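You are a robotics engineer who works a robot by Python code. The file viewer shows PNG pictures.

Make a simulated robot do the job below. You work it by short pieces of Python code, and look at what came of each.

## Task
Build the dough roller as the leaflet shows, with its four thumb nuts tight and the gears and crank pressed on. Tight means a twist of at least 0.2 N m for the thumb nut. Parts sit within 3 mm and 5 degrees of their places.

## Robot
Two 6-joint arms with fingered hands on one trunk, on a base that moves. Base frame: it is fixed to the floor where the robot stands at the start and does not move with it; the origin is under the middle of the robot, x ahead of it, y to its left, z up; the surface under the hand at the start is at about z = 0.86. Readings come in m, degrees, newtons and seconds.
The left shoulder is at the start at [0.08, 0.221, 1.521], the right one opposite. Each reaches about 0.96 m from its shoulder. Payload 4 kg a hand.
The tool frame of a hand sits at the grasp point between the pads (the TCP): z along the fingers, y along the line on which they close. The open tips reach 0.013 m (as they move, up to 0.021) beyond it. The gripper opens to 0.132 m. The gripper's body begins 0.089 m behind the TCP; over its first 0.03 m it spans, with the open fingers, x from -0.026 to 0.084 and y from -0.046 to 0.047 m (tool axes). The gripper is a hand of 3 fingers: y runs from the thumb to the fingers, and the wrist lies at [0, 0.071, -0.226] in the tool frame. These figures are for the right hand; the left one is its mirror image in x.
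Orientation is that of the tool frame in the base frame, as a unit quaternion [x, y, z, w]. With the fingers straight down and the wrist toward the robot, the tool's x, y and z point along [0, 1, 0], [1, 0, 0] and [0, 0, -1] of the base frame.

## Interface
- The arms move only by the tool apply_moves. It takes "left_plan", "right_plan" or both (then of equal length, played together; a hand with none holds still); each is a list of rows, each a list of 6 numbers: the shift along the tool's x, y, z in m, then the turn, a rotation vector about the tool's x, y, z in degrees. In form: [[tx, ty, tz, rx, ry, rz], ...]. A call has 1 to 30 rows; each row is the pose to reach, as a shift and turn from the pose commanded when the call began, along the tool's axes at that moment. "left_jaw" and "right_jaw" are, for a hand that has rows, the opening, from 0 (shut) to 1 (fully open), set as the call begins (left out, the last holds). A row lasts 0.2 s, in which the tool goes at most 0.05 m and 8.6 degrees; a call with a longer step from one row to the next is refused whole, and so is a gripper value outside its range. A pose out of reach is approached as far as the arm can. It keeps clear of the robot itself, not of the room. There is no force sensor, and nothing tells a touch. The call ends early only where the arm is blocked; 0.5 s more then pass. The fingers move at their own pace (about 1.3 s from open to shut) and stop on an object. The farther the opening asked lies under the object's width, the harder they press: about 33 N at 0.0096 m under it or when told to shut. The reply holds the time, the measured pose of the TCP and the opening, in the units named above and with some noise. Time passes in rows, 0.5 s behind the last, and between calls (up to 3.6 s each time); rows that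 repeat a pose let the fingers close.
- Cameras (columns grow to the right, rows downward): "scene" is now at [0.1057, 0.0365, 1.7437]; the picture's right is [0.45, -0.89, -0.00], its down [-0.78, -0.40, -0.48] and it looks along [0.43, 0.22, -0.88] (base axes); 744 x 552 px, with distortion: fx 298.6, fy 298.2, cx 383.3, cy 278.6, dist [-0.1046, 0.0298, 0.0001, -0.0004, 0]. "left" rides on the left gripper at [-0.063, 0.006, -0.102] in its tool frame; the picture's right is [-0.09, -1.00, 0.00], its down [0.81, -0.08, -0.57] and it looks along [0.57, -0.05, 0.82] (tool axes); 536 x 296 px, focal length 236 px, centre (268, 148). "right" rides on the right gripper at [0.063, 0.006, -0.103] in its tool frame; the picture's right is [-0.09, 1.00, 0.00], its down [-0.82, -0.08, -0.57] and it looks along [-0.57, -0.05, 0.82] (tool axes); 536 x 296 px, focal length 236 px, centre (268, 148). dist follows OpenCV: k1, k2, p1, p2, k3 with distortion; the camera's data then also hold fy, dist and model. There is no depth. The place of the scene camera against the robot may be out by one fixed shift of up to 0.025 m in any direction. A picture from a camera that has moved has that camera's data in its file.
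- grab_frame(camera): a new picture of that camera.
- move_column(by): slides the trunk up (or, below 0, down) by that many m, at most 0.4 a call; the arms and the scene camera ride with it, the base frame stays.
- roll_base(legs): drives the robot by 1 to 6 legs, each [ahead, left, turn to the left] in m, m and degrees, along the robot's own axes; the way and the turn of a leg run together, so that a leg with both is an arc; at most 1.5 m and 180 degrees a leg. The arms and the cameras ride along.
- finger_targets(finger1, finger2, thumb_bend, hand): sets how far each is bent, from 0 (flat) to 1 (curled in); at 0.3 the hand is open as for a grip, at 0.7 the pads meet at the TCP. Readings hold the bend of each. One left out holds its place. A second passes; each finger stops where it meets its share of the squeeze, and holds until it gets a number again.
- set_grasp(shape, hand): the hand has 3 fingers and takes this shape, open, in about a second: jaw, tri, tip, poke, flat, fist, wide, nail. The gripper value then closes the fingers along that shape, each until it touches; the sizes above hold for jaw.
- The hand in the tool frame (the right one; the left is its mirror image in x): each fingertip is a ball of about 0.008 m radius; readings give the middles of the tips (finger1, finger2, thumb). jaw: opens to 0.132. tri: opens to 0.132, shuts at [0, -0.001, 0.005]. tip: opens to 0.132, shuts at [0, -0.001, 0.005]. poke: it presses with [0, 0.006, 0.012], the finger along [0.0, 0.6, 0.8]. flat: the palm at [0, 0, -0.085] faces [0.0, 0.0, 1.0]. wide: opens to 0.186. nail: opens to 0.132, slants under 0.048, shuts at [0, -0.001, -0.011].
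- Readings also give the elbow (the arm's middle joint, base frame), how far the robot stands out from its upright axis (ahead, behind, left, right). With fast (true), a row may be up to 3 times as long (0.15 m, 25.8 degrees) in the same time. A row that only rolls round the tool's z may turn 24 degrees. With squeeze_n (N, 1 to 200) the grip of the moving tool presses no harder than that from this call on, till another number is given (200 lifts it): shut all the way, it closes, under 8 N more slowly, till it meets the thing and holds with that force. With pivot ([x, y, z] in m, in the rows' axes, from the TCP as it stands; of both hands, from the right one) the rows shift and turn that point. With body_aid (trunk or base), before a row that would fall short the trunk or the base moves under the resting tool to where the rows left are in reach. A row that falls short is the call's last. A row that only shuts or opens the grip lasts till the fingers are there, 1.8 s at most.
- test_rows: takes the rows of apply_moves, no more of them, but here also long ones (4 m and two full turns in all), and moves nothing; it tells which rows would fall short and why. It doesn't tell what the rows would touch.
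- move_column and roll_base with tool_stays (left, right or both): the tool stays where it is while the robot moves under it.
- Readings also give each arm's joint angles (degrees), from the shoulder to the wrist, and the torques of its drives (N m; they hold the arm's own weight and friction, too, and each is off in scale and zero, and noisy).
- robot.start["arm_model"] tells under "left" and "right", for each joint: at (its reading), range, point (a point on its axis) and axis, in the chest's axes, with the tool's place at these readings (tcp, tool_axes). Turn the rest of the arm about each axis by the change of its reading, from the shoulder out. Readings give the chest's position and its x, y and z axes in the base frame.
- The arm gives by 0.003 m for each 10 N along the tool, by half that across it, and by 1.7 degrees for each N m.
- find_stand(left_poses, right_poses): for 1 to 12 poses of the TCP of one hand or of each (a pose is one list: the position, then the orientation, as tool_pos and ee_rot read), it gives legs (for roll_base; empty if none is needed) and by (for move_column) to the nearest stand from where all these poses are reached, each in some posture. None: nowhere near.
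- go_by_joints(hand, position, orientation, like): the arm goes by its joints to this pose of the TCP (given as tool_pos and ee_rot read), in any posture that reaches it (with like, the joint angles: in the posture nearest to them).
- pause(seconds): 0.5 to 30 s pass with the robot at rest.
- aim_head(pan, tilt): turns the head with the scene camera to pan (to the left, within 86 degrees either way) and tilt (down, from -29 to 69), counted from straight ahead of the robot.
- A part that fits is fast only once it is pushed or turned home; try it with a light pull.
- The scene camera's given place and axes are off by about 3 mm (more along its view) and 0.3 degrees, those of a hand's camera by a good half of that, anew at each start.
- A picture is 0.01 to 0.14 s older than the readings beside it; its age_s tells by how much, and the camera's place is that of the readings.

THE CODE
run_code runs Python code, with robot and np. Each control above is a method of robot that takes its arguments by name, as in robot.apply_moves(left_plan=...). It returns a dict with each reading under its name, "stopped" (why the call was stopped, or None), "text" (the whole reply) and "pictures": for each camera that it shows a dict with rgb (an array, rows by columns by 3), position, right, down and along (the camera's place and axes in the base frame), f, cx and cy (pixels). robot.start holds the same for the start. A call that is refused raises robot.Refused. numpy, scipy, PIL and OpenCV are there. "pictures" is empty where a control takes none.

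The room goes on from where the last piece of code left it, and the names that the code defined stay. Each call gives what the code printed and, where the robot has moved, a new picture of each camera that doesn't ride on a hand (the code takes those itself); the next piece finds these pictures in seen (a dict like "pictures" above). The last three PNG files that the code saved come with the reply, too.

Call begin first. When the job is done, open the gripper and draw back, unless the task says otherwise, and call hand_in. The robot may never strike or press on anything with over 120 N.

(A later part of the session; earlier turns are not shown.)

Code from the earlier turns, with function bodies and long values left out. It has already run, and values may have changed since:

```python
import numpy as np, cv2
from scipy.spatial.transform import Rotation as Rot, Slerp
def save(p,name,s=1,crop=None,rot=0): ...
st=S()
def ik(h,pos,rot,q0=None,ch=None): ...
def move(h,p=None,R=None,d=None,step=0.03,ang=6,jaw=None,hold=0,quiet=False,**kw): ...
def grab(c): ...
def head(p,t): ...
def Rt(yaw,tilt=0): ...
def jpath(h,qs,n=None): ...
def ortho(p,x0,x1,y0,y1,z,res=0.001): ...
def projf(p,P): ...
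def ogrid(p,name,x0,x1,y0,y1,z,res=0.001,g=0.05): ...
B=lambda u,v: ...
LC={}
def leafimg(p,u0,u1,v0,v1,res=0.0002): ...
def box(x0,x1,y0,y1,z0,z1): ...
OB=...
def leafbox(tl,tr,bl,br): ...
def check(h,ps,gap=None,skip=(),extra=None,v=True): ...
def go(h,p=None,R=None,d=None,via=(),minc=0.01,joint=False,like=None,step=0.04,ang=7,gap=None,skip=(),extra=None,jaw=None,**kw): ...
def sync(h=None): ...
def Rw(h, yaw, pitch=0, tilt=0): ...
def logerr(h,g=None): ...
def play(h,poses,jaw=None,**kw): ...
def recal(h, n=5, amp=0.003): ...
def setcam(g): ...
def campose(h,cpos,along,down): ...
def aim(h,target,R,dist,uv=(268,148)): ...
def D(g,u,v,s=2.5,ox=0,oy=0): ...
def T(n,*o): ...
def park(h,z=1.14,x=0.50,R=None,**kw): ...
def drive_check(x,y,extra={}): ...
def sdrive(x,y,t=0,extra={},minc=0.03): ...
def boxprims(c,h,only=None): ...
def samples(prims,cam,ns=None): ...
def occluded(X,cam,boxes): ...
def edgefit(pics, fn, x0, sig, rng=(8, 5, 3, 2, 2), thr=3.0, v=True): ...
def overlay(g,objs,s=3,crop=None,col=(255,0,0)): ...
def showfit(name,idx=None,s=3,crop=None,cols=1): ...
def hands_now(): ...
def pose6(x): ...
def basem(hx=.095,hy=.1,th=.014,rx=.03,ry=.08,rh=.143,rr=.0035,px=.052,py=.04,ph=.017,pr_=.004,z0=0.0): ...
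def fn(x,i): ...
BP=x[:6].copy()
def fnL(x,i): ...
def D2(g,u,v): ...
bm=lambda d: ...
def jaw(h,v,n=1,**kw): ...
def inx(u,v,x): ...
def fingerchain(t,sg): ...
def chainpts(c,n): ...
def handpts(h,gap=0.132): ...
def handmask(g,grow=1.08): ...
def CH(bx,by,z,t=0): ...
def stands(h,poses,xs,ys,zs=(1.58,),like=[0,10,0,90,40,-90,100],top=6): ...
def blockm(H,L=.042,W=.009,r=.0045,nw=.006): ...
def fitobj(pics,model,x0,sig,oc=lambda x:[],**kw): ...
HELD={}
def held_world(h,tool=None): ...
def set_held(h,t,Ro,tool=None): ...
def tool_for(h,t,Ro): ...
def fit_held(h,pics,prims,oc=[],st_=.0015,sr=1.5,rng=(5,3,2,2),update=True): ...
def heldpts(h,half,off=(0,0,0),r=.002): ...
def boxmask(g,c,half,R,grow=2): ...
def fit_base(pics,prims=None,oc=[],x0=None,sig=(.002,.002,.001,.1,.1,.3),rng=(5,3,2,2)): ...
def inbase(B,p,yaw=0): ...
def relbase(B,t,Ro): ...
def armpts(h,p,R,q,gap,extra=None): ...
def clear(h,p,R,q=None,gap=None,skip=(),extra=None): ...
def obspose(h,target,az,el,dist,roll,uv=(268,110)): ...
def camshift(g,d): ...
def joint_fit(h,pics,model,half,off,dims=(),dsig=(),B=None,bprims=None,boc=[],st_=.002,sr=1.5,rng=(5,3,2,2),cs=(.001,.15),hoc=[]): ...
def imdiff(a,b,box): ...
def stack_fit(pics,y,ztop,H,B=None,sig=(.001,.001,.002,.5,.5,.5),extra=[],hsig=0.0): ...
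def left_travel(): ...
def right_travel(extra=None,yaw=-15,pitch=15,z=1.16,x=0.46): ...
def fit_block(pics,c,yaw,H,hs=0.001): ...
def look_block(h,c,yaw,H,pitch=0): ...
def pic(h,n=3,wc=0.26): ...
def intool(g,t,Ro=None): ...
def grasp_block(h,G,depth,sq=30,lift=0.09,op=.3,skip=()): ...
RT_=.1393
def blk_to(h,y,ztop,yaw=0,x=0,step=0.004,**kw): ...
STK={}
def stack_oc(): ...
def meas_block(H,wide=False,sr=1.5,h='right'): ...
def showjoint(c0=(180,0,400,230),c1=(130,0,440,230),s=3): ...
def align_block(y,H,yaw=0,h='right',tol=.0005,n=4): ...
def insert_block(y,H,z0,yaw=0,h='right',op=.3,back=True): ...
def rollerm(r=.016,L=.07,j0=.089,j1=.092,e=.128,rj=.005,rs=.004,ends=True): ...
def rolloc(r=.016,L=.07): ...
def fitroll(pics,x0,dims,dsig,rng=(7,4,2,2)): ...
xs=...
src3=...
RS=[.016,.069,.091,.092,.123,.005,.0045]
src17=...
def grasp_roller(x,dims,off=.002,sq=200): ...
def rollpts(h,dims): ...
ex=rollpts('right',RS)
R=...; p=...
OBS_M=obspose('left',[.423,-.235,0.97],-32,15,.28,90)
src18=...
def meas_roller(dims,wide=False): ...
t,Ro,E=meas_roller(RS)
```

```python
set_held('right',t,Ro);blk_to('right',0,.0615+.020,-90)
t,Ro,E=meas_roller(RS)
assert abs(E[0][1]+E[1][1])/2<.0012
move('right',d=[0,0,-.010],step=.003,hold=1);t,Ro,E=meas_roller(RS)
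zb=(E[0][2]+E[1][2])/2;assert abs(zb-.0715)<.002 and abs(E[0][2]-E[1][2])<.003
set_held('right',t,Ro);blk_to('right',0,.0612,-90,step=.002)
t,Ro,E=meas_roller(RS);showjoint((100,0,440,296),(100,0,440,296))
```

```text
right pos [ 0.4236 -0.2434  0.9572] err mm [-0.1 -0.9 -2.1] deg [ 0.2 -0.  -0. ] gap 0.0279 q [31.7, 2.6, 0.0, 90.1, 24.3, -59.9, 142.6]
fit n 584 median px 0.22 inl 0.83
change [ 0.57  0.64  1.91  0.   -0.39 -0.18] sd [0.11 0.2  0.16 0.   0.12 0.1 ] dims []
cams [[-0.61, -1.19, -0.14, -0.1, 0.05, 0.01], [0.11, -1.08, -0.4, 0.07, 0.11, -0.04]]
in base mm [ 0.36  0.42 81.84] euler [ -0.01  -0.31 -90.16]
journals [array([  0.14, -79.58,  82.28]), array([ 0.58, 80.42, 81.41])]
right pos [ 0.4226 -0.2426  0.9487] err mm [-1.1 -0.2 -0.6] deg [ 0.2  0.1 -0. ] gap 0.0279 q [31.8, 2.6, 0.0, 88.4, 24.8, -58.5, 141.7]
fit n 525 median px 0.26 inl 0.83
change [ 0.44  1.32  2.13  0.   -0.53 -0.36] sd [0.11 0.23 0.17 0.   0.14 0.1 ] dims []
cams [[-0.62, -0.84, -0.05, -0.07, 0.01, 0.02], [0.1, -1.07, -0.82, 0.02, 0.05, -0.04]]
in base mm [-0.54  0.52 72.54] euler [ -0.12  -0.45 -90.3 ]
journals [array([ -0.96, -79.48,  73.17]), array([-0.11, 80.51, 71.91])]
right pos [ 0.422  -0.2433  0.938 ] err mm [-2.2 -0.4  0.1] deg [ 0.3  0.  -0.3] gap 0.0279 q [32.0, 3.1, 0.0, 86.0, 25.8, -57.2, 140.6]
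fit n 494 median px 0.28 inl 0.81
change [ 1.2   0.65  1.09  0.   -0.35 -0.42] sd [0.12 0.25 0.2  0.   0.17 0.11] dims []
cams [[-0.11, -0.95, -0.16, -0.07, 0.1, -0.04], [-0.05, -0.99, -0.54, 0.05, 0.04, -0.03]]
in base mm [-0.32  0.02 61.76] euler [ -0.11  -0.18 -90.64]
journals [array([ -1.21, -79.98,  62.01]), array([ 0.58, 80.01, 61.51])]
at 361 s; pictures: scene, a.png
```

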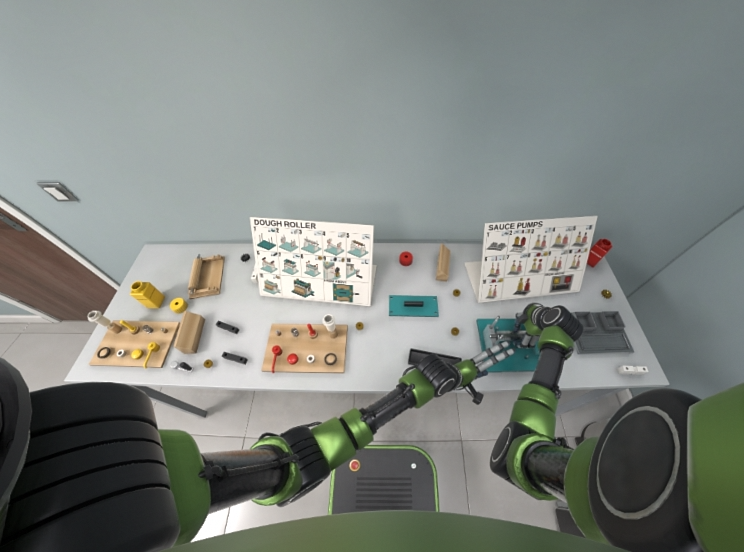

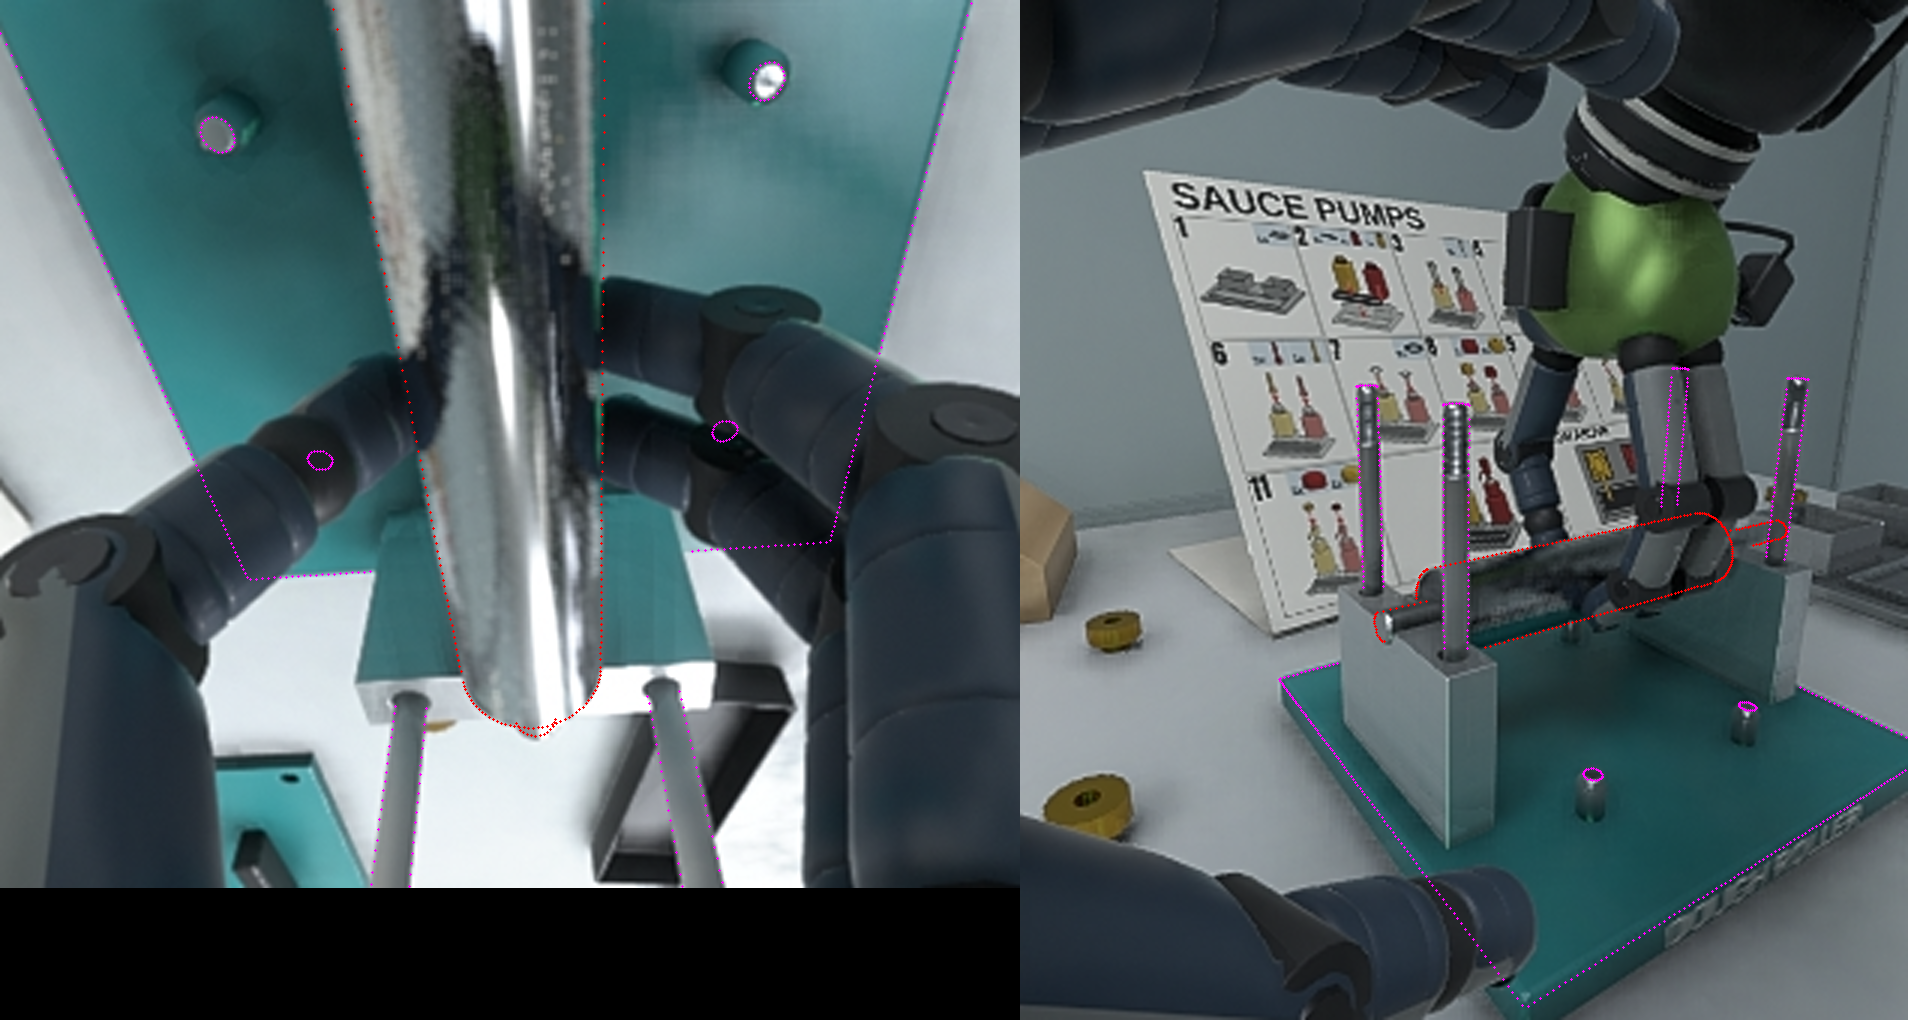

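```python
jaw('right',.36);move('right',d=[0,0,.03],step=.01,quiet=True);move('right',d=[0,0,.10],step=.03)
left_travel()
go('right',[.423,-.245,1.07],Rw('right',-90,30),jaw=.9,gap=.12);a=pic('right');save(a,'c.png',2.5)
right_travel(yaw=-50,pitch=5,z=1.12)
sdrive(-0.17,-0.17)
G=look_block('right',[.3218,-.6412,.894],-93.6,.034)
```

```text
right pos [ 0.4234 -0.2423  1.0678] err mm [-0.8  0.6 -0.1] deg [ 0.3  0.  -0.2] gap 0.0476 q [32.0, 4.4, 0.0, 106.2, 22.0, -76.8, 150.1]
check left 16 clear (0.079, 'rpump', 18, 12) ikerr 0.0 maxstep 8 lim 13 q [  32.    0.    0.  105.   52. -102.  -86.]
left pos [0.4297 0.3998 1.1912] err mm [-1.1 -2.4  1.2] deg [ 0.3 -0.1  0.2] gap 0.1319 q [32.2, -0.7, 0.0, 106.8, 51.5, -102.2, -86.1]
check right 5 clear (0.038, 'rods', 9, 4) ikerr 0.0 maxstep 8 lim 17 q [ 15.  -3.   0. 110. -14. -60. 155.]
right pos [ 0.4217 -0.247   1.0687] err mm [-1.3 -2.  -1.3] deg [0.  0.3 0.1] gap 0.12 q [15.8, -3.7, 0.0, 110.5, -12.7, -60.0, 154.6]
check right 8 clear (0.066, 'rods', 9, 0) ikerr 0.0 maxstep 6 lim 18 q [  9.  -5.   0. 126.  26. -89. 136.]
right pos [ 0.3897 -0.0583  1.1199] err mm [-1.  -0.6 -0.1] deg [-0.1  0.1 -0.1] gap 0.12 q [9.4, -5.6, 0.0, 126.4, 26.4, -89.3, 136.2]
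drive clear (0.087, 'rods', 18, 'right')
base [-0.1731 -0.1681 -0.1   ]
check right 7 clear (0.107, 'tray', 18, 6) ikerr 0.0 maxstep 6 lim 25 q [ 35.   6.   0.  92.  22. -64. 145.]
right pos [ 0.3215 -0.6409  0.9952] err mm [-0.3  0.3  1.2] deg [ 0.   0.2 -0.2] gap 0.0796 q [35.5, 5.7, 0.0, 92.4, 22.0, -64.4, 144.6]
recal right 10 [0.16 0.99 0.24] [-0.28  0.13 -0.01]
check right 2 clear (0.062, 'tray', 18, 1) ikerr 0.0 maxstep 5 lim 29 q [ 36.   7.   0.  82.  24. -57. 140.]
right pos [ 0.3211 -0.651   0.9485] err mm [-0.1  0.2 -0.5] deg [ 0.5 -0.1  0.1] gap 0.0797 q [36.9, 6.9, 0.0, 83.3, 25.2, -57.7, 139.4]
fit n 184 median px 0.31 inl 0.93
block [  0.3206  -0.6413   0.893    0.       0.     -93.4043   0.0344] [0.0001 0.0001 0.0003 0.     0.     0.119  0.0009]
at 383 s; pictures: scene, c.png, a.png
```

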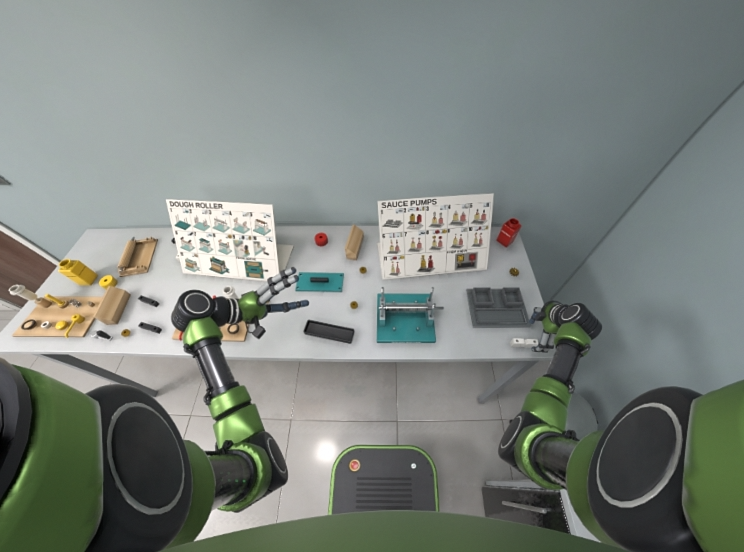

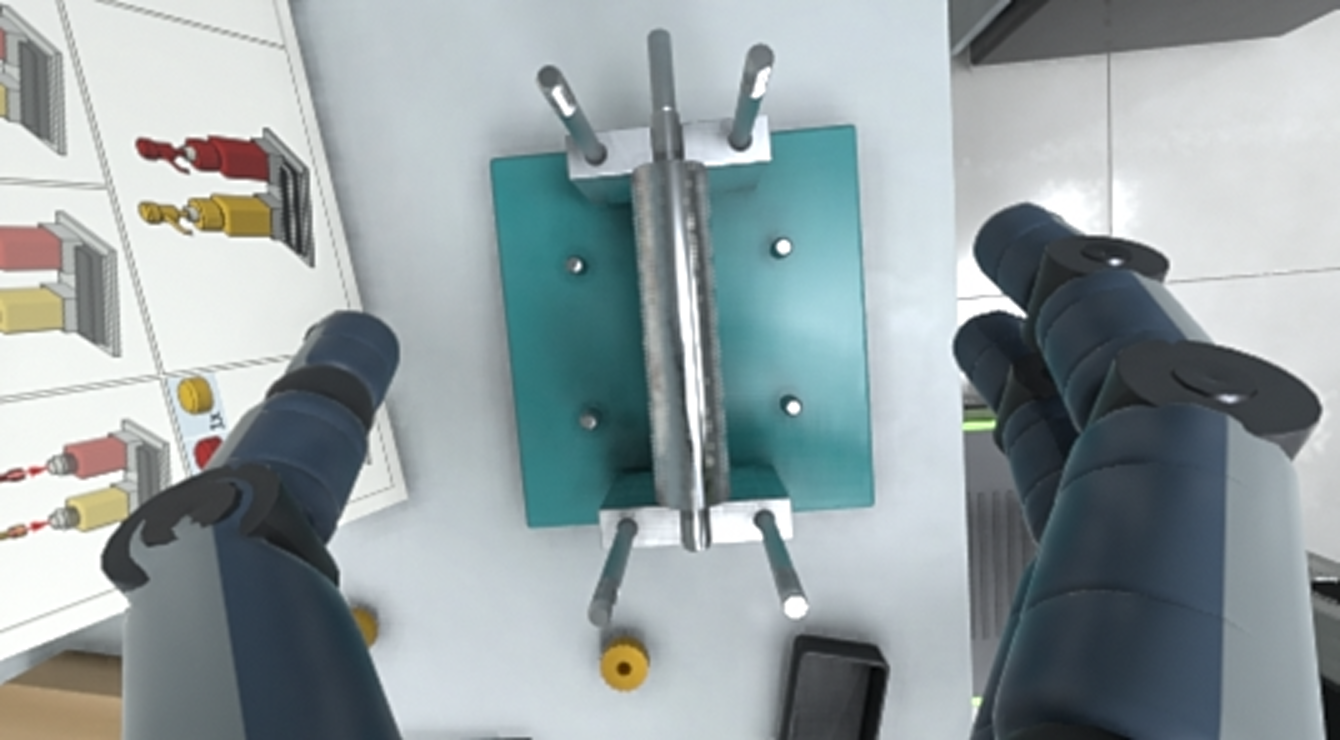

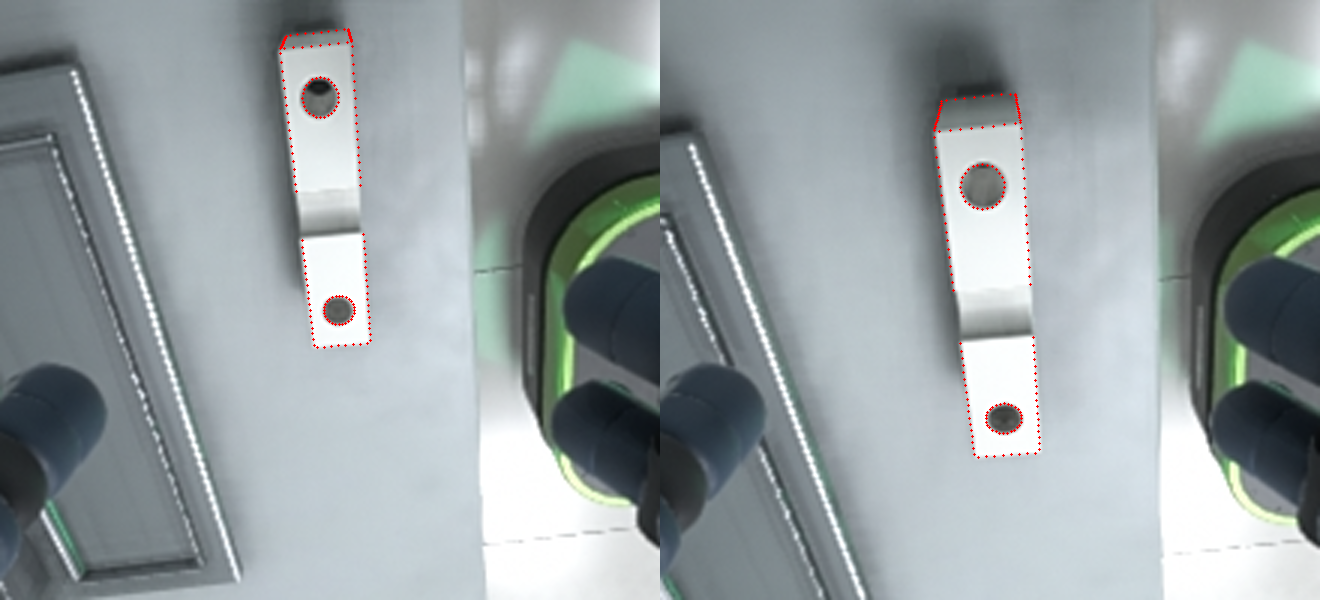

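```python
HW=.034;G[2]=.8938;G[6]=HW
grasp_block('right',G,.007,sq=20)
ex=heldpts('right',[.042,.009,HW/2],[0,0,-HW/2])
go('right',[.36,-.55,1.09],Rw('right',-50,0),extra=ex)
p,R=tool_for('right',*inbase(BP,[0,.08,RT_+.025+HW]))
go('right',p+[0,0,.025],R,extra=ex);go('right',p,R,extra=ex,minc=0.005)
OBS_L=obspose('left',[.423,-.161,1.02],-40,10,.24,90)
go('left',*OBS_L,via=[(OBS_L[0]+[-.04,.05,.05],OBS_L[1])])
def stack_oc(): return [([0,y,z/2],[.043,.010,z/2+.001]) for y,z in STK.items()]+ROC
ROC=[([0,0,.0615],[.016,.07,.016])]
align_block(.08,HW)
```

```text
check right 1 clear (0.045, 'table', 0, 0) ikerr 0.0 maxstep 5 lim 33 q [ 35.   7.   0.  79.  25. -53. 139.]
right pos [ 0.3206 -0.6419  0.9247] err mm [-0.1 -0.5  0.9] deg [ 0.4 -0.3 -0.1] gap 0.0498 q [35.9, 6.5, 0.0, 79.7, 25.8, -53.6, 138.4]
check right 4 clear (0.009, 'table', 0, 3) ikerr 0.0 maxstep 3 lim 34 q [ 35.   8.   0.  71.  27. -47. 135.]
right pos [ 0.3198 -0.6409  0.8883] err mm [-0.8  0.5  0.5] deg [ 0.4 -0.3 -0.1] gap 0.0395 q [35.9, 7.9, 0.0, 71.8, 28.2, -47.8, 134.6]
fit n 91 median px 0.18 inl 0.93
block [  0.3199  -0.6415   0.8928   0.       0.     -93.3617   0.034 ] [0.0001 0.0001 0.0002 0.     0.     0.0893 0.    ]
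offset in tool mm [0.62 0.11 1.86]
right pos [ 0.32   -0.6404  0.8872] err mm [-0.5  1.5  1.3] deg [ 0.4 -0.3 -0.1] gap 0.0395 q [35.9, 8.0, 0.0, 71.4, 28.4, -47.5, 134.4]
gap 0.0153 [[0.012, 0.0146, 0.0052], [-0.0124, 0.0152, 0.0045], [-0.0001, -0.0141, 0.0027]]
right pos [ 0.3202 -0.6412  0.9759] err mm [-0.3  0.8 -0. ] deg [ 0.4 -0.3 -0.2] gap 0.0152 q [36.0, 5.6, 0.0, 89.4, 23.5, -61.7, 142.7]
fit n 84 median px 0.20 inl 0.94
held change mm [ 0.24  1.01 -0.44] deg [2.85 0.63 0.67] sd [0.11 0.06 0.25 0.32 0.25 0.1 ]
[ 0.0002  0.001  -0.0074] [-177.142    -0.6152   -0.6849] 0.0152
check right 7 clear (0.098, 'table', 47, 0) ikerr 0.0 maxstep 5 lim 22 q [ 27.  12.   0. 100.  36. -93. 121.]
right pos [ 0.3593 -0.5505  1.0913] err mm [-0.7 -0.5  1.3] deg [ 0.1 -0.1  0.2] gap 0.0152 q [27.3, 11.8, 0.0, 100.9, 36.7, -93.8, 121.3]
check right 10 clear (0.042, 'rods', 41, 5) ikerr 0.0 maxstep 6 lim 21 q [-19.  27.   0.  79.  35. -91. 114.]
right pos [ 0.4232 -0.161   1.0916] err mm [ 0.7 -0.3  0.8] deg [ 0.3 -0.2 -0.2] gap 0.0149 q [-18.5, 25.7, 0.0, 81.3, 34.9, -91.8, 114.7]
check right 1 clear (0.017, 'rods', 47, 0) ikerr 0.0 maxstep 5 lim 27 q [-19.  26.   0.  76.  35. -88. 112.]
right pos [ 0.422  -0.1613  1.0678] err mm [-0.6 -0.6  2. ] deg [ 0.3 -0.2 -0.2] gap 0.0149 q [-18.5, 25.1, 0.0, 78.1, 34.9, -88.7, 112.5]
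check left 6 clear (0.043, 'other', 9, 5) ikerr 0.0 maxstep 5 lim 14 q [ 14.   4.   0.  81.  42. -86. -92.]
left pos [ 0.354  -0.0624  1.0387] err mm [-0.8  0.4 -1.3] deg [-0.2  0.1 -0. ] gap 0.1319 q [13.7, 4.0, 0.0, 81.3, 42.0, -86.2, -92.1]
fit n 510 median px 0.24 inl 0.83
change [ 1.23  1.12  0.45 -1.11 -0.27 -0.52] sd [0.21 0.25 0.23 0.28 0.19 0.12] dims []
cams [[1.08, 0.3, -0.07, 0.01, 0.1, -0.08], [-0.67, -0.99, -1.14, 0.01, 0.15, 0.04]]
in base mm [  0.3   80.43 200.31] euler [-0.84 -0.5  -0.6 ]
bottom holes [array([ 30.59,  79.61, 166.57]), array([-29.41,  80.24, 166.05])]
err 0.7
fit n 484 median px 0.24 inl 0.88
change [ 0.22  0.2  -0.59 -0.2  -0.09  0.08] sd [0.2  0.23 0.22 0.29 0.19 0.12] dims []
cams [[0.31, -0.17, 0.75, -0.03, 0.08, -0.1], [-0.56, -1.14, -1.09, 0.02, 0.15, 0.02]]
in base mm [  0.07  79.91 178.66] euler [-0.17 -0.2   0.38]
bottom holes [array([ 30.19,  80.01, 144.77]), array([-29.81,  79.61, 144.56])]
err 0.43
at 399 s; pictures: scene, b.png, a.png
```

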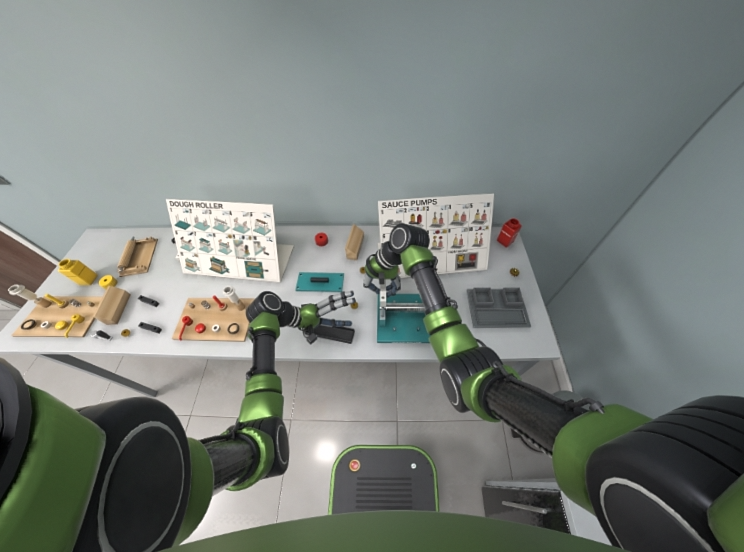

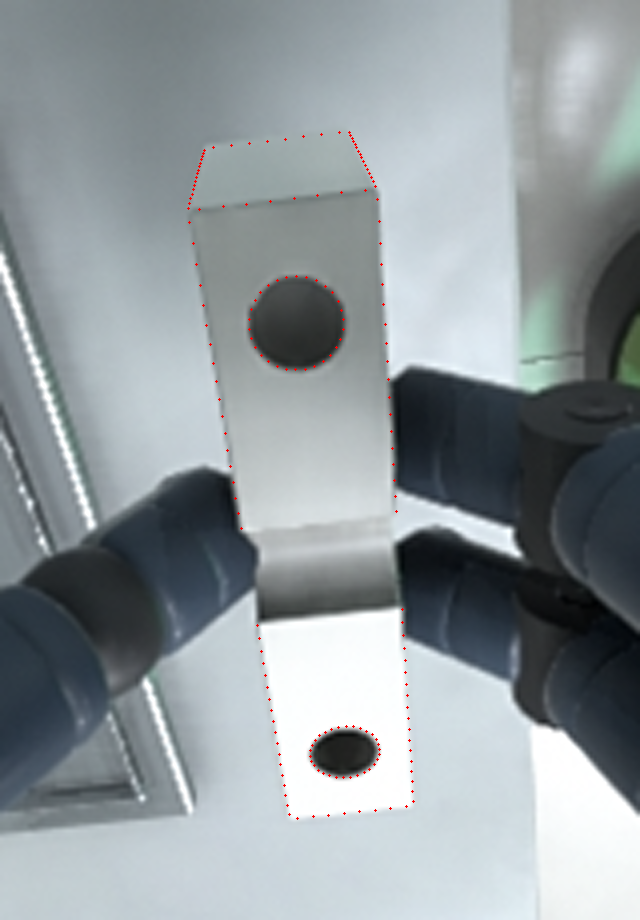

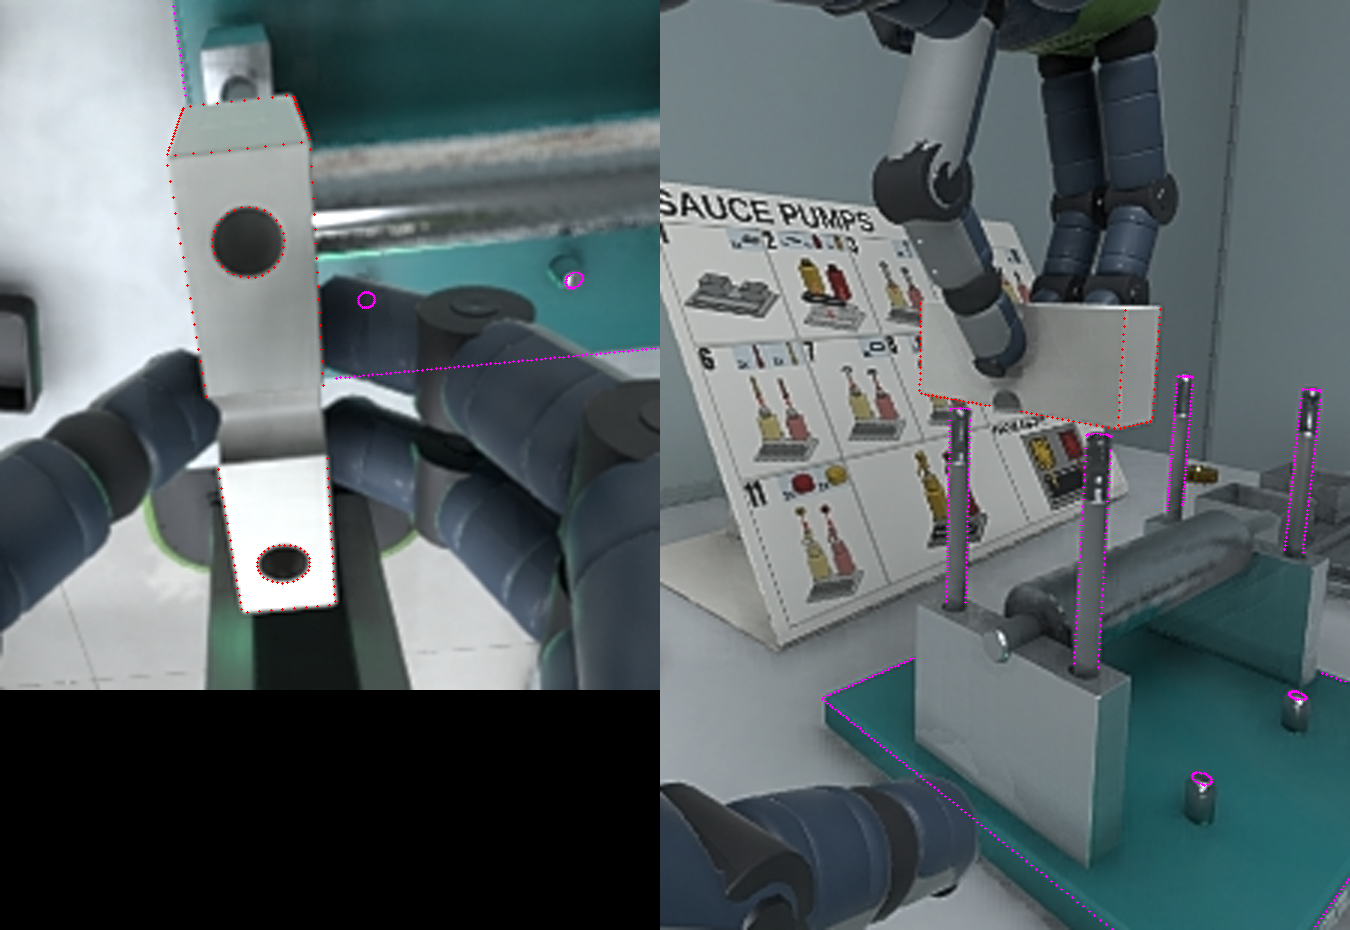

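```python
insert_block(.08,HW,.0635,op=.24);STK[.08]=.0955
a=pic('right');b=pic('left');save(b,'b.png',2.5,(100,0,536,296),rot=-1)
```

```text
right pos [ 0.4227 -0.1615  1.0316] err mm [ 0.5 -0.5  1.8] deg [ 0.1 -0.   0.2] gap 0.0149 q [-18.2, 25.1, 0.0, 72.1, 36.1, -84.8, 108.4]
fit n 457 median px 0.24 inl 0.89
change [ 0.02  0.95 -1.08 -0.14  0.04 -0.3 ] sd [0.2  0.23 0.24 0.31 0.18 0.12] dims []
cams [[0.1, 0.49, 0.63, -0.04, 0.03, -0.11], [-0.41, -1.26, -1.11, 0.04, 0.15, 0.05]]
in base mm [  0.15  80.5  164.56] euler [-0.28 -0.15  0.36]
bottom holes [array([ 30.24,  80.53, 130.64]), array([-29.76,  80.15, 130.48])]
torque change [ 0.2   0.13 -0.09  0.   -0.02 -0.04  0.01]
right pos [ 0.4229 -0.1607  0.969 ] err mm [0.8 0.4 2.3] deg [ 0.1 -0.1  0.2] gap 0.0149 q [-18.2, 26.1, 0.0, 60.0, 37.2, -75.9, 101.6]
[-0.69, 23.88, -2.46, 7.34, 0.37, 0.3, -0.18]
right pos [ 0.4222 -0.1608  0.9661] err mm [0.1 0.3 3.2] deg [ 0.1 -0.   0.1] gap 0.0149 q [-18.2, 26.3, 0.0, 59.2, 37.3, -75.3, 101.2]
[-0.73, 23.33, -2.32, 6.96, 0.38, 0.36, -0.21]
right pos [ 0.4222 -0.1614  1.0615] err mm [ 0.  -0.4  1.5] deg [ 0.1 -0.   0.2] gap 0.0325 q [-18.2, 25.4, 0.0, 76.6, 35.9, -88.7, 111.1]
at 409 s; pictures: scene, b.png
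```

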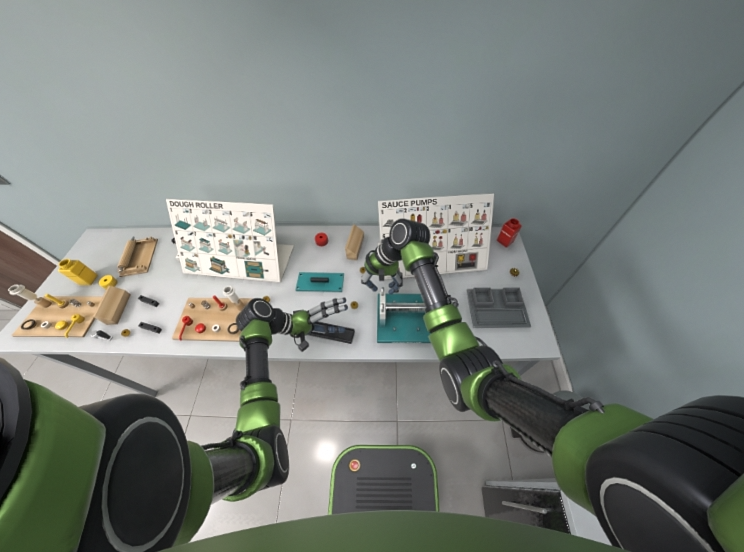

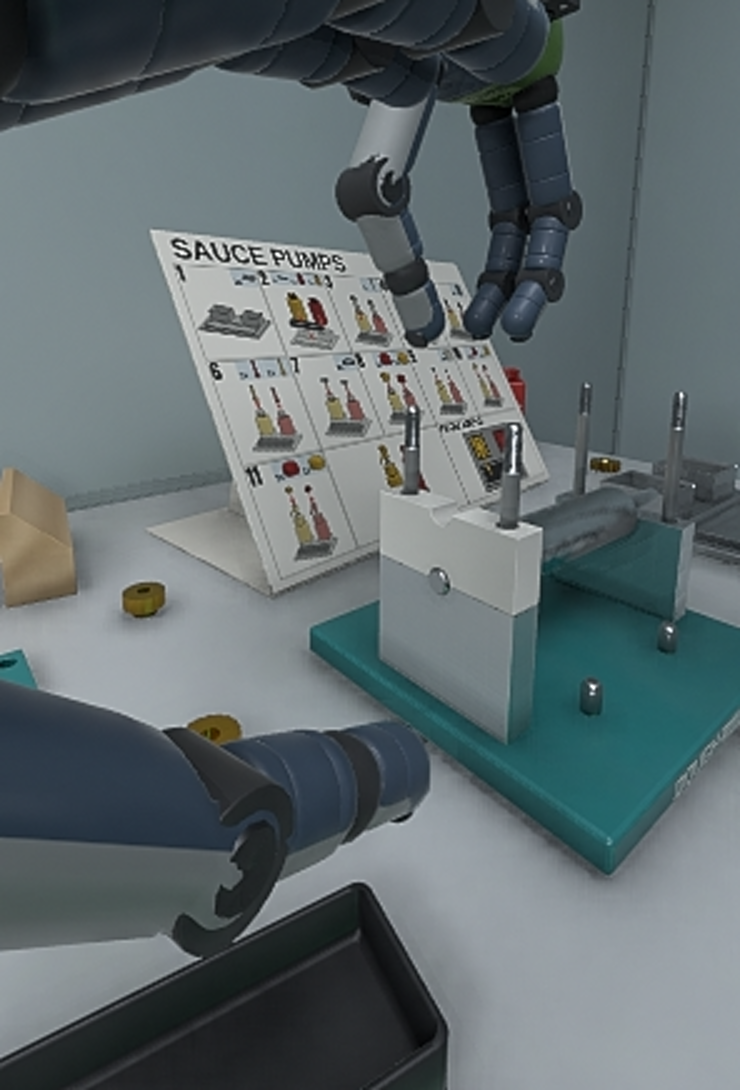

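```python
sh=np.array([-.0204,.006,.001])
OB['leaf1']=leafbox(LC['tl']+sh,LC['tr']+sh,LC['bl']+sh,LC['br']+sh)
OB['leaf2']=leafbox([.735,-.148,1.127],[.78,-.565,1.127],[.587,-.161,.867],[.632,-.578,.867])
OB['wall']=box(.89,1.2,-2,3,0,2.5);OB['table']=box(.27,.89,-.76,1.27,.80,.8615)
left_travel();right_travel()
_=stands('left',[([.713,.6885,.885],Rw('left',1.5,0,-8)),([.713,.74,1.0],Rw('left',1.5,0,-8))],(.1,.15,.2),(.55,.65,.75),top=3)
print(Rw('left',1.5,0,-8).as_matrix())
```

```text
check left 6 clear (0.09, 'other', 9, 0) ikerr 0.0 maxstep 4 lim 13 q [  33.    0.    0.  105.   52. -102.  -87.]
left pos [0.3273 0.0526 1.1889] err mm [ 0.5  0.5 -1.1] deg [-0.1  0.4  0.2] gap 0.1319 q [33.0, -0.4, 0.0, 106.2, 51.9, -102.8, -86.4]
check right 9 clear (0.067, 'rods', 18, 0) ikerr 0.0 maxstep 9 lim 10 q [  13.   -3.    0.  130.   41. -105.  106.]
right pos [ 0.2854 -0.4082  1.1608] err mm [-1.5 -0.3  0.8] deg [ 0.4 -0.  -0.1] gap 0.0325 q [13.2, -3.9, 0.0, 131.1, 41.6, -105.5, 105.9]
(np.float64(29.8), 0.2, 0.75, 1.58, [-23, 18, 0, 55, 51, -61, 93], [-17, 10, 0, 85, 46, -80, 106])
(np.float64(24.8), 0.2, 0.65, 1.58, [-11, 12, 0, 63, 50, -71, 87], [-4, 8, 0, 88, 48, -90, 98])
(np.float64(22.9), 0.15, 0.65, 1.58, [-9, 22, 0, 48, 51, -69, 82], [-3, 16, 0, 78, 48, -89, 96])
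[[-0.9997 -0.0259  0.0036]
 [-0.0262  0.9899 -0.1391]
 [ 0.     -0.1392 -0.9903]]
at 415 s; pictures: scene
```

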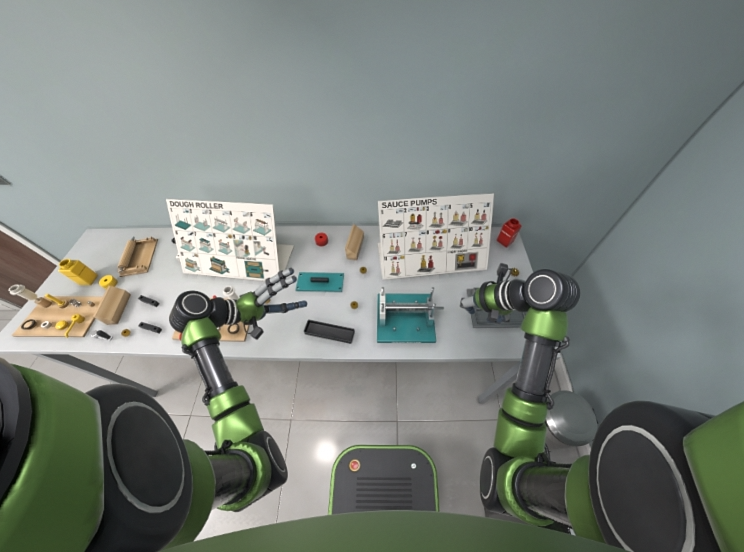

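```python
sdrive(0.16,0.68)
go('left',[0.68,0.80,1.08],Rw('left',1.5,15,-8),joint=True,like=[-5,10,0,85,45,-85,95],jaw=.3,gap=.132);recal('left');P=[pic('left')]
go('left',[0.71,0.755,0.98],Rw('left',1.5,0,-8));P.append(pic('left'))
go('left',[0.713,0.735,0.93],Rw('left',1.5,0,-8));P.append(pic('left'))
G=fit_block(P[1:],[.7133,.6885,.8938],1.46,HW,0)
ims=[]
for g in P:
    ims.append(overlay(g,[(blockm(HW),*pose6(G),[]),([('line',LC['bl']+sh,LC['tl']+sh,None,None)],Rot.identity(),np.zeros(3),[])],1.7 if 0 else 2))
save(np.vstack(ims),'a.png')
```

```text
drive clear (0.098, 'rpump', 18, 'left')
base [0.1633 0.676  0.1   ]
check left 23 clear (0.077, 'wall', 0, 11) ikerr 0.0 maxstep 8 lim 13 q [ -0.   1.   0. 109.  47. -91.  96.]
left pos [0.6781 0.7986 1.079 ] err mm [-1.9 -1.4 -1. ] deg [ 0.3 -0.1 -0.3] gap 0.0378 q [-0.1, 0.2, 0.0, 109.6, 47.1, -90.8, 95.7]
recal left 10 [-0.49 -1.77 -1.13] [ 0.21 -0.06 -0.23]
check left 3 clear (0.038, 'cradle', 0, 2) ikerr 0.0 maxstep 12 lim 26 q [ -5.  14.   0.  77.  48. -86.  95.]
left pos [0.7103 0.7545 0.98  ] err mm [ 0.3 -0.5  0. ] deg [0.2 0.3 0. ] gap 0.0378 q [-5.3, 13.0, 0.0, 78.7, 47.6, -86.1, 95.8]
check left 2 clear (0.022, 'cradle', 3, 1) ikerr 0.0 maxstep 7 lim 33 q [ -7.  16.   0.  65.  49. -78.  90.]
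left pos [0.7131 0.7351 0.9291] err mm [ 0.1  0.1 -0.9] deg [0.2 0.  0. ] gap 0.0378 q [-7.5, 15.4, 0.0, 66.8, 48.5, -78.0, 90.1]
fit n 193 median px 0.44 inl 0.67
block [0.7122 0.6879 0.8936 0.     0.     0.3478 0.034 ] [0.0001 0.0002 0.0005 0.     0.     0.1461 0.    ]
at 430 s; pictures: scene, a.png
```

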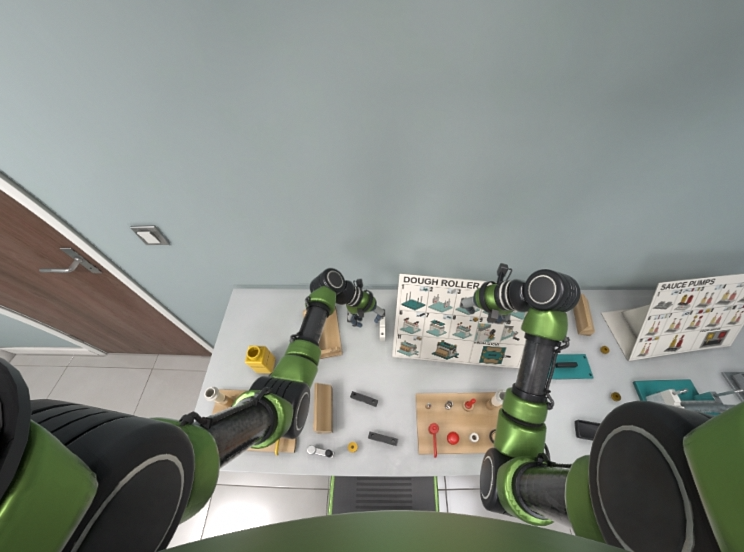

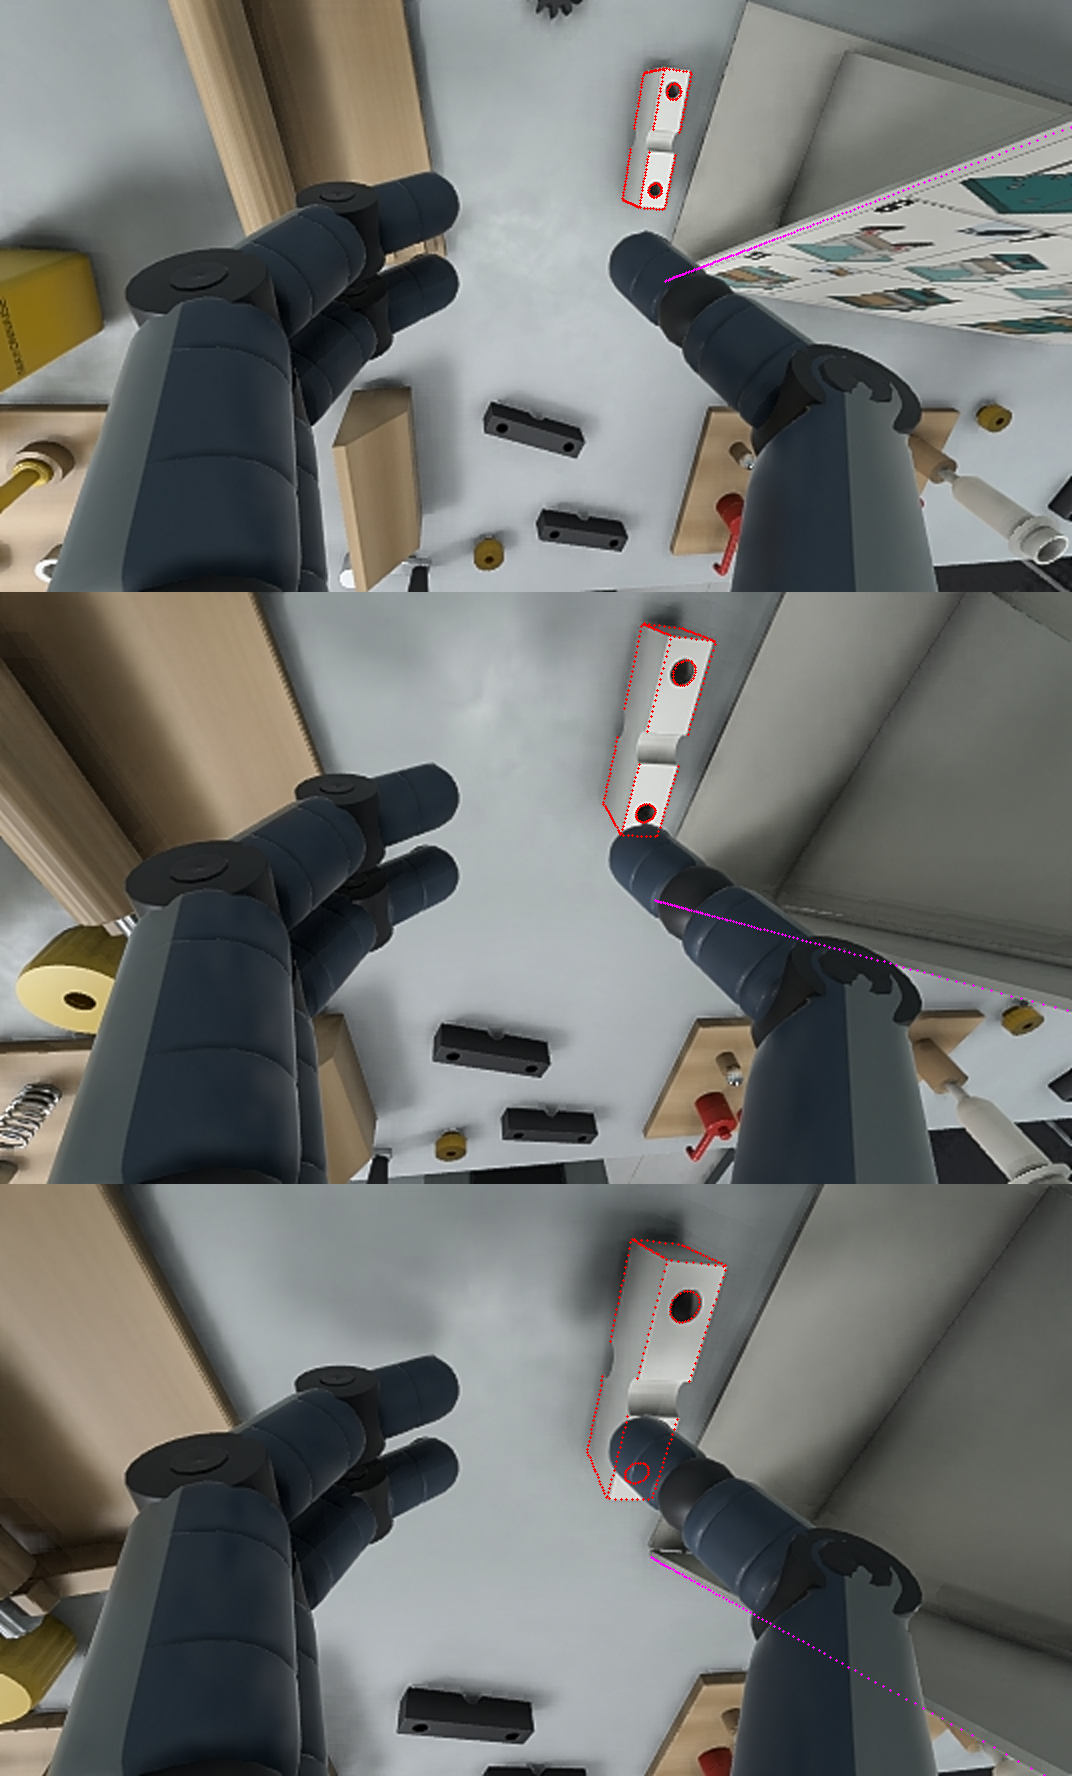

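```python
R=Rw('left',0.8,0,-8)
go('left',[G[0]+.001,G[1]+.004,.917],R,step=.01,minc=.003)
go('left',[G[0]+.001,G[1]+.0007,G[2]-.009],R,step=.008,minc=.003);a=pic('left')
x=fit_block([a],G[:3],G[5],HW,0);print(intool(a,x[:3])*1e3);showfit('a.png',None,2)
s=grab('scene');save(s,'b.png',6,(320,255,440,355))
```

```text
check left 5 clear (0.013, 'leaf1', 25, 4) ikerr 0.0 maxstep 3 lim 38 q [-12.  19.   0.  59.  50. -72.  90.]
left pos [0.7131 0.6912 0.9169] err mm [-0.1 -0.7 -0.1] deg [0.3 0.2 0.1] gap 0.0378 q [-12.7, 17.6, 0.0, 61.4, 49.0, -72.5, 91.0]
check left 5 clear (0.006, 'table', 0, 4) ikerr 0.0 maxstep 4 lim 44 q [-13.  22.   0.  49.  52. -67.  84.]
left pos [0.7139 0.6885 0.8843] err mm [ 0.7 -0.1 -0.3] deg [0.2 0.2 0.1] gap 0.0378 q [-13.1, 20.4, 0.0, 51.5, 51.0, -67.5, 85.3]
fit n 117 median px 0.21 inl 0.94
block [0.7134 0.6882 0.8948 0.     0.     1.013  0.034 ] [0.0001 0.0001 0.0002 0.     0.     0.0878 0.    ]
[  0.5988  -1.4086 -10.2803]
at 433 s; pictures: scene, a.png, b.png
```

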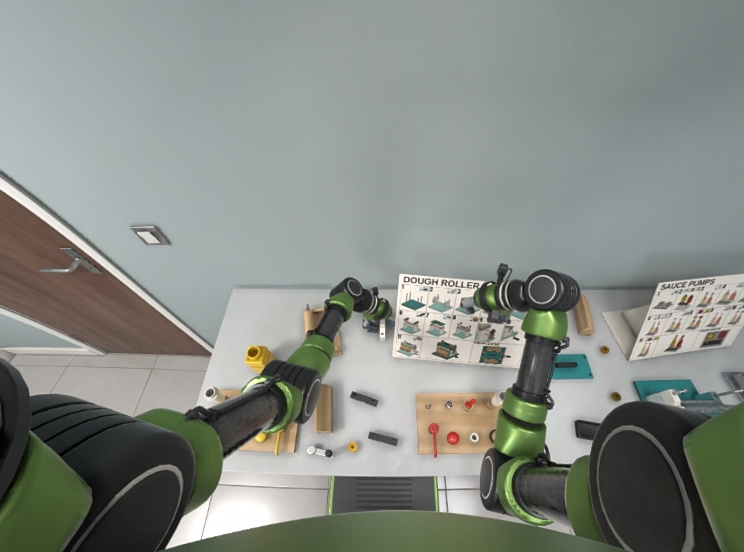

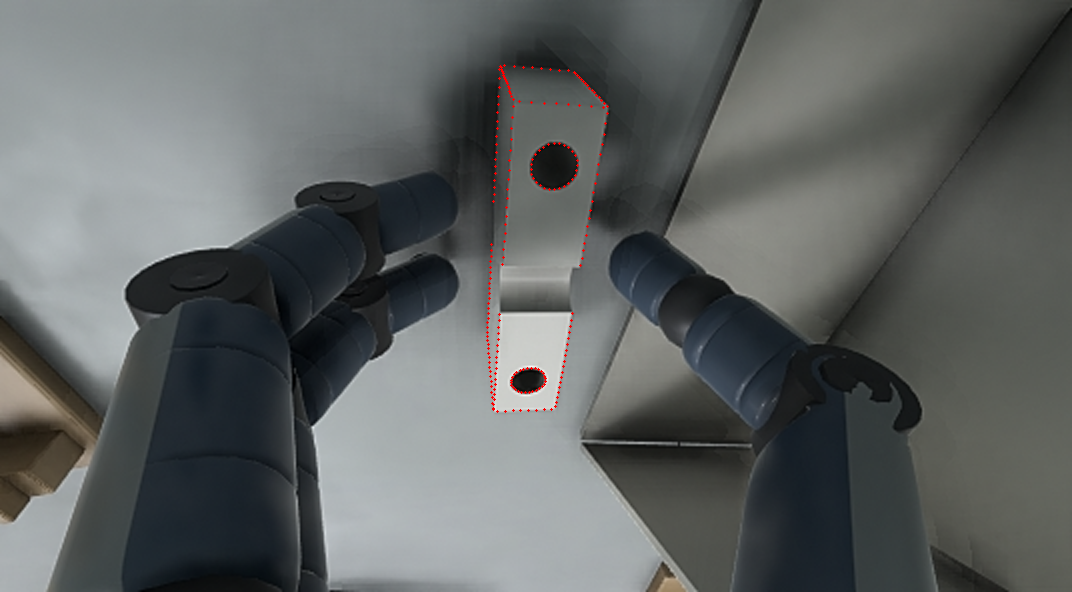

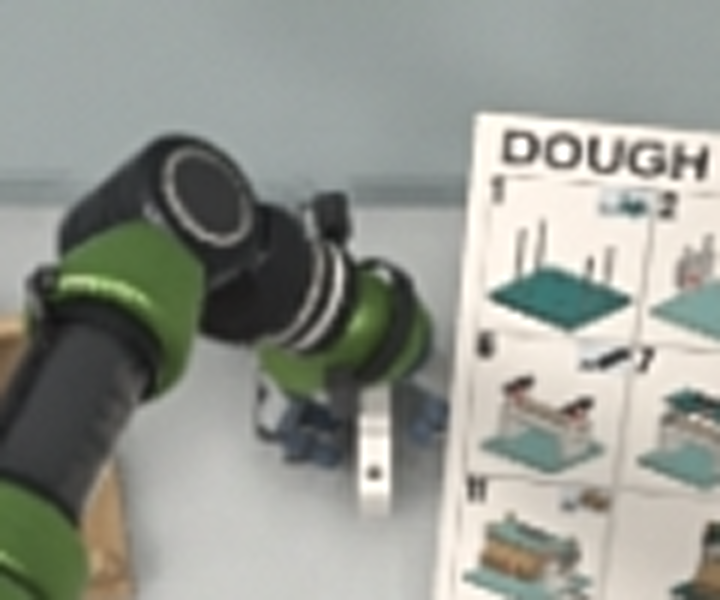

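```python
jaw('left',0,squeeze_n=18);print(st.r['left_finger_gap'],st.r['left_fingertips'])
HELD['left']=intool(a,x[:3],pose6(x)[0])
move('left',d=[0,.004,.012],step=.004);go('left',d=[0,.045,.015],step=.012,minc=.003);go('left',d=[0,.02,.06],step=.02)
c=pic('left');fit_held('left',[c],blockm(HW,r=.0048),sr=[6,2,2],st_=.002,rng=(10,7,5,3,2,2));print(HELD['left'][0],held_world('left')[1].as_euler('xyz',degrees=True),st.r['left_finger_gap'])
showfit('b.png',None,4,(190,0,350,230))
```

```text
0.0152 [[-0.0121, 0.0146, 0.005], [0.0119, 0.0154, 0.005], [0.0, -0.0149, 0.0025]]
left pos [0.7128 0.693  0.8971] err mm [-0.4  0.3  0.5] deg [0.2 0.1 0.1] gap 0.0152 q [-12.6, 19.0, 0.0, 55.8, 50.1, -69.7, 87.5]
check left 4 clear (0.013, 'cradle', 4, 3) ikerr 0.0 maxstep 2 lim 39 q [ -7.  18.   0.  60.  49. -76.  86.]
left pos [0.7137 0.7395 0.912 ] err mm [0.5 1.9 0.4] deg [0.2 0.1 0.1] gap 0.0152 q [-7.2, 16.5, 0.0, 62.1, 49.1, -76.2, 86.9]
check left 4 clear (0.018, 'cradle', 3, 0) ikerr 0.0 maxstep 4 lim 30 q [ -5.  15.   0.  74.  48. -85.  93.]
left pos [0.7127 0.7584 0.9716] err mm [-0.5  0.8 -0. ] deg [0.1 0.1 0.3] gap 0.0148 q [-4.8, 13.7, 0.0, 76.2, 47.7, -85.5, 93.9]
fit n 87 median px 0.20 inl 0.98
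held change mm [ 0.11  0.62 -0.94] deg [-6.39  0.23 -0.18] sd [0.1  0.06 0.2  0.35 0.19 0.1 ]
[ 0.0007 -0.0008 -0.0112] [-6.59    0.0406  0.4722] 0.0148
at 438 s; pictures: scene, b.png
```

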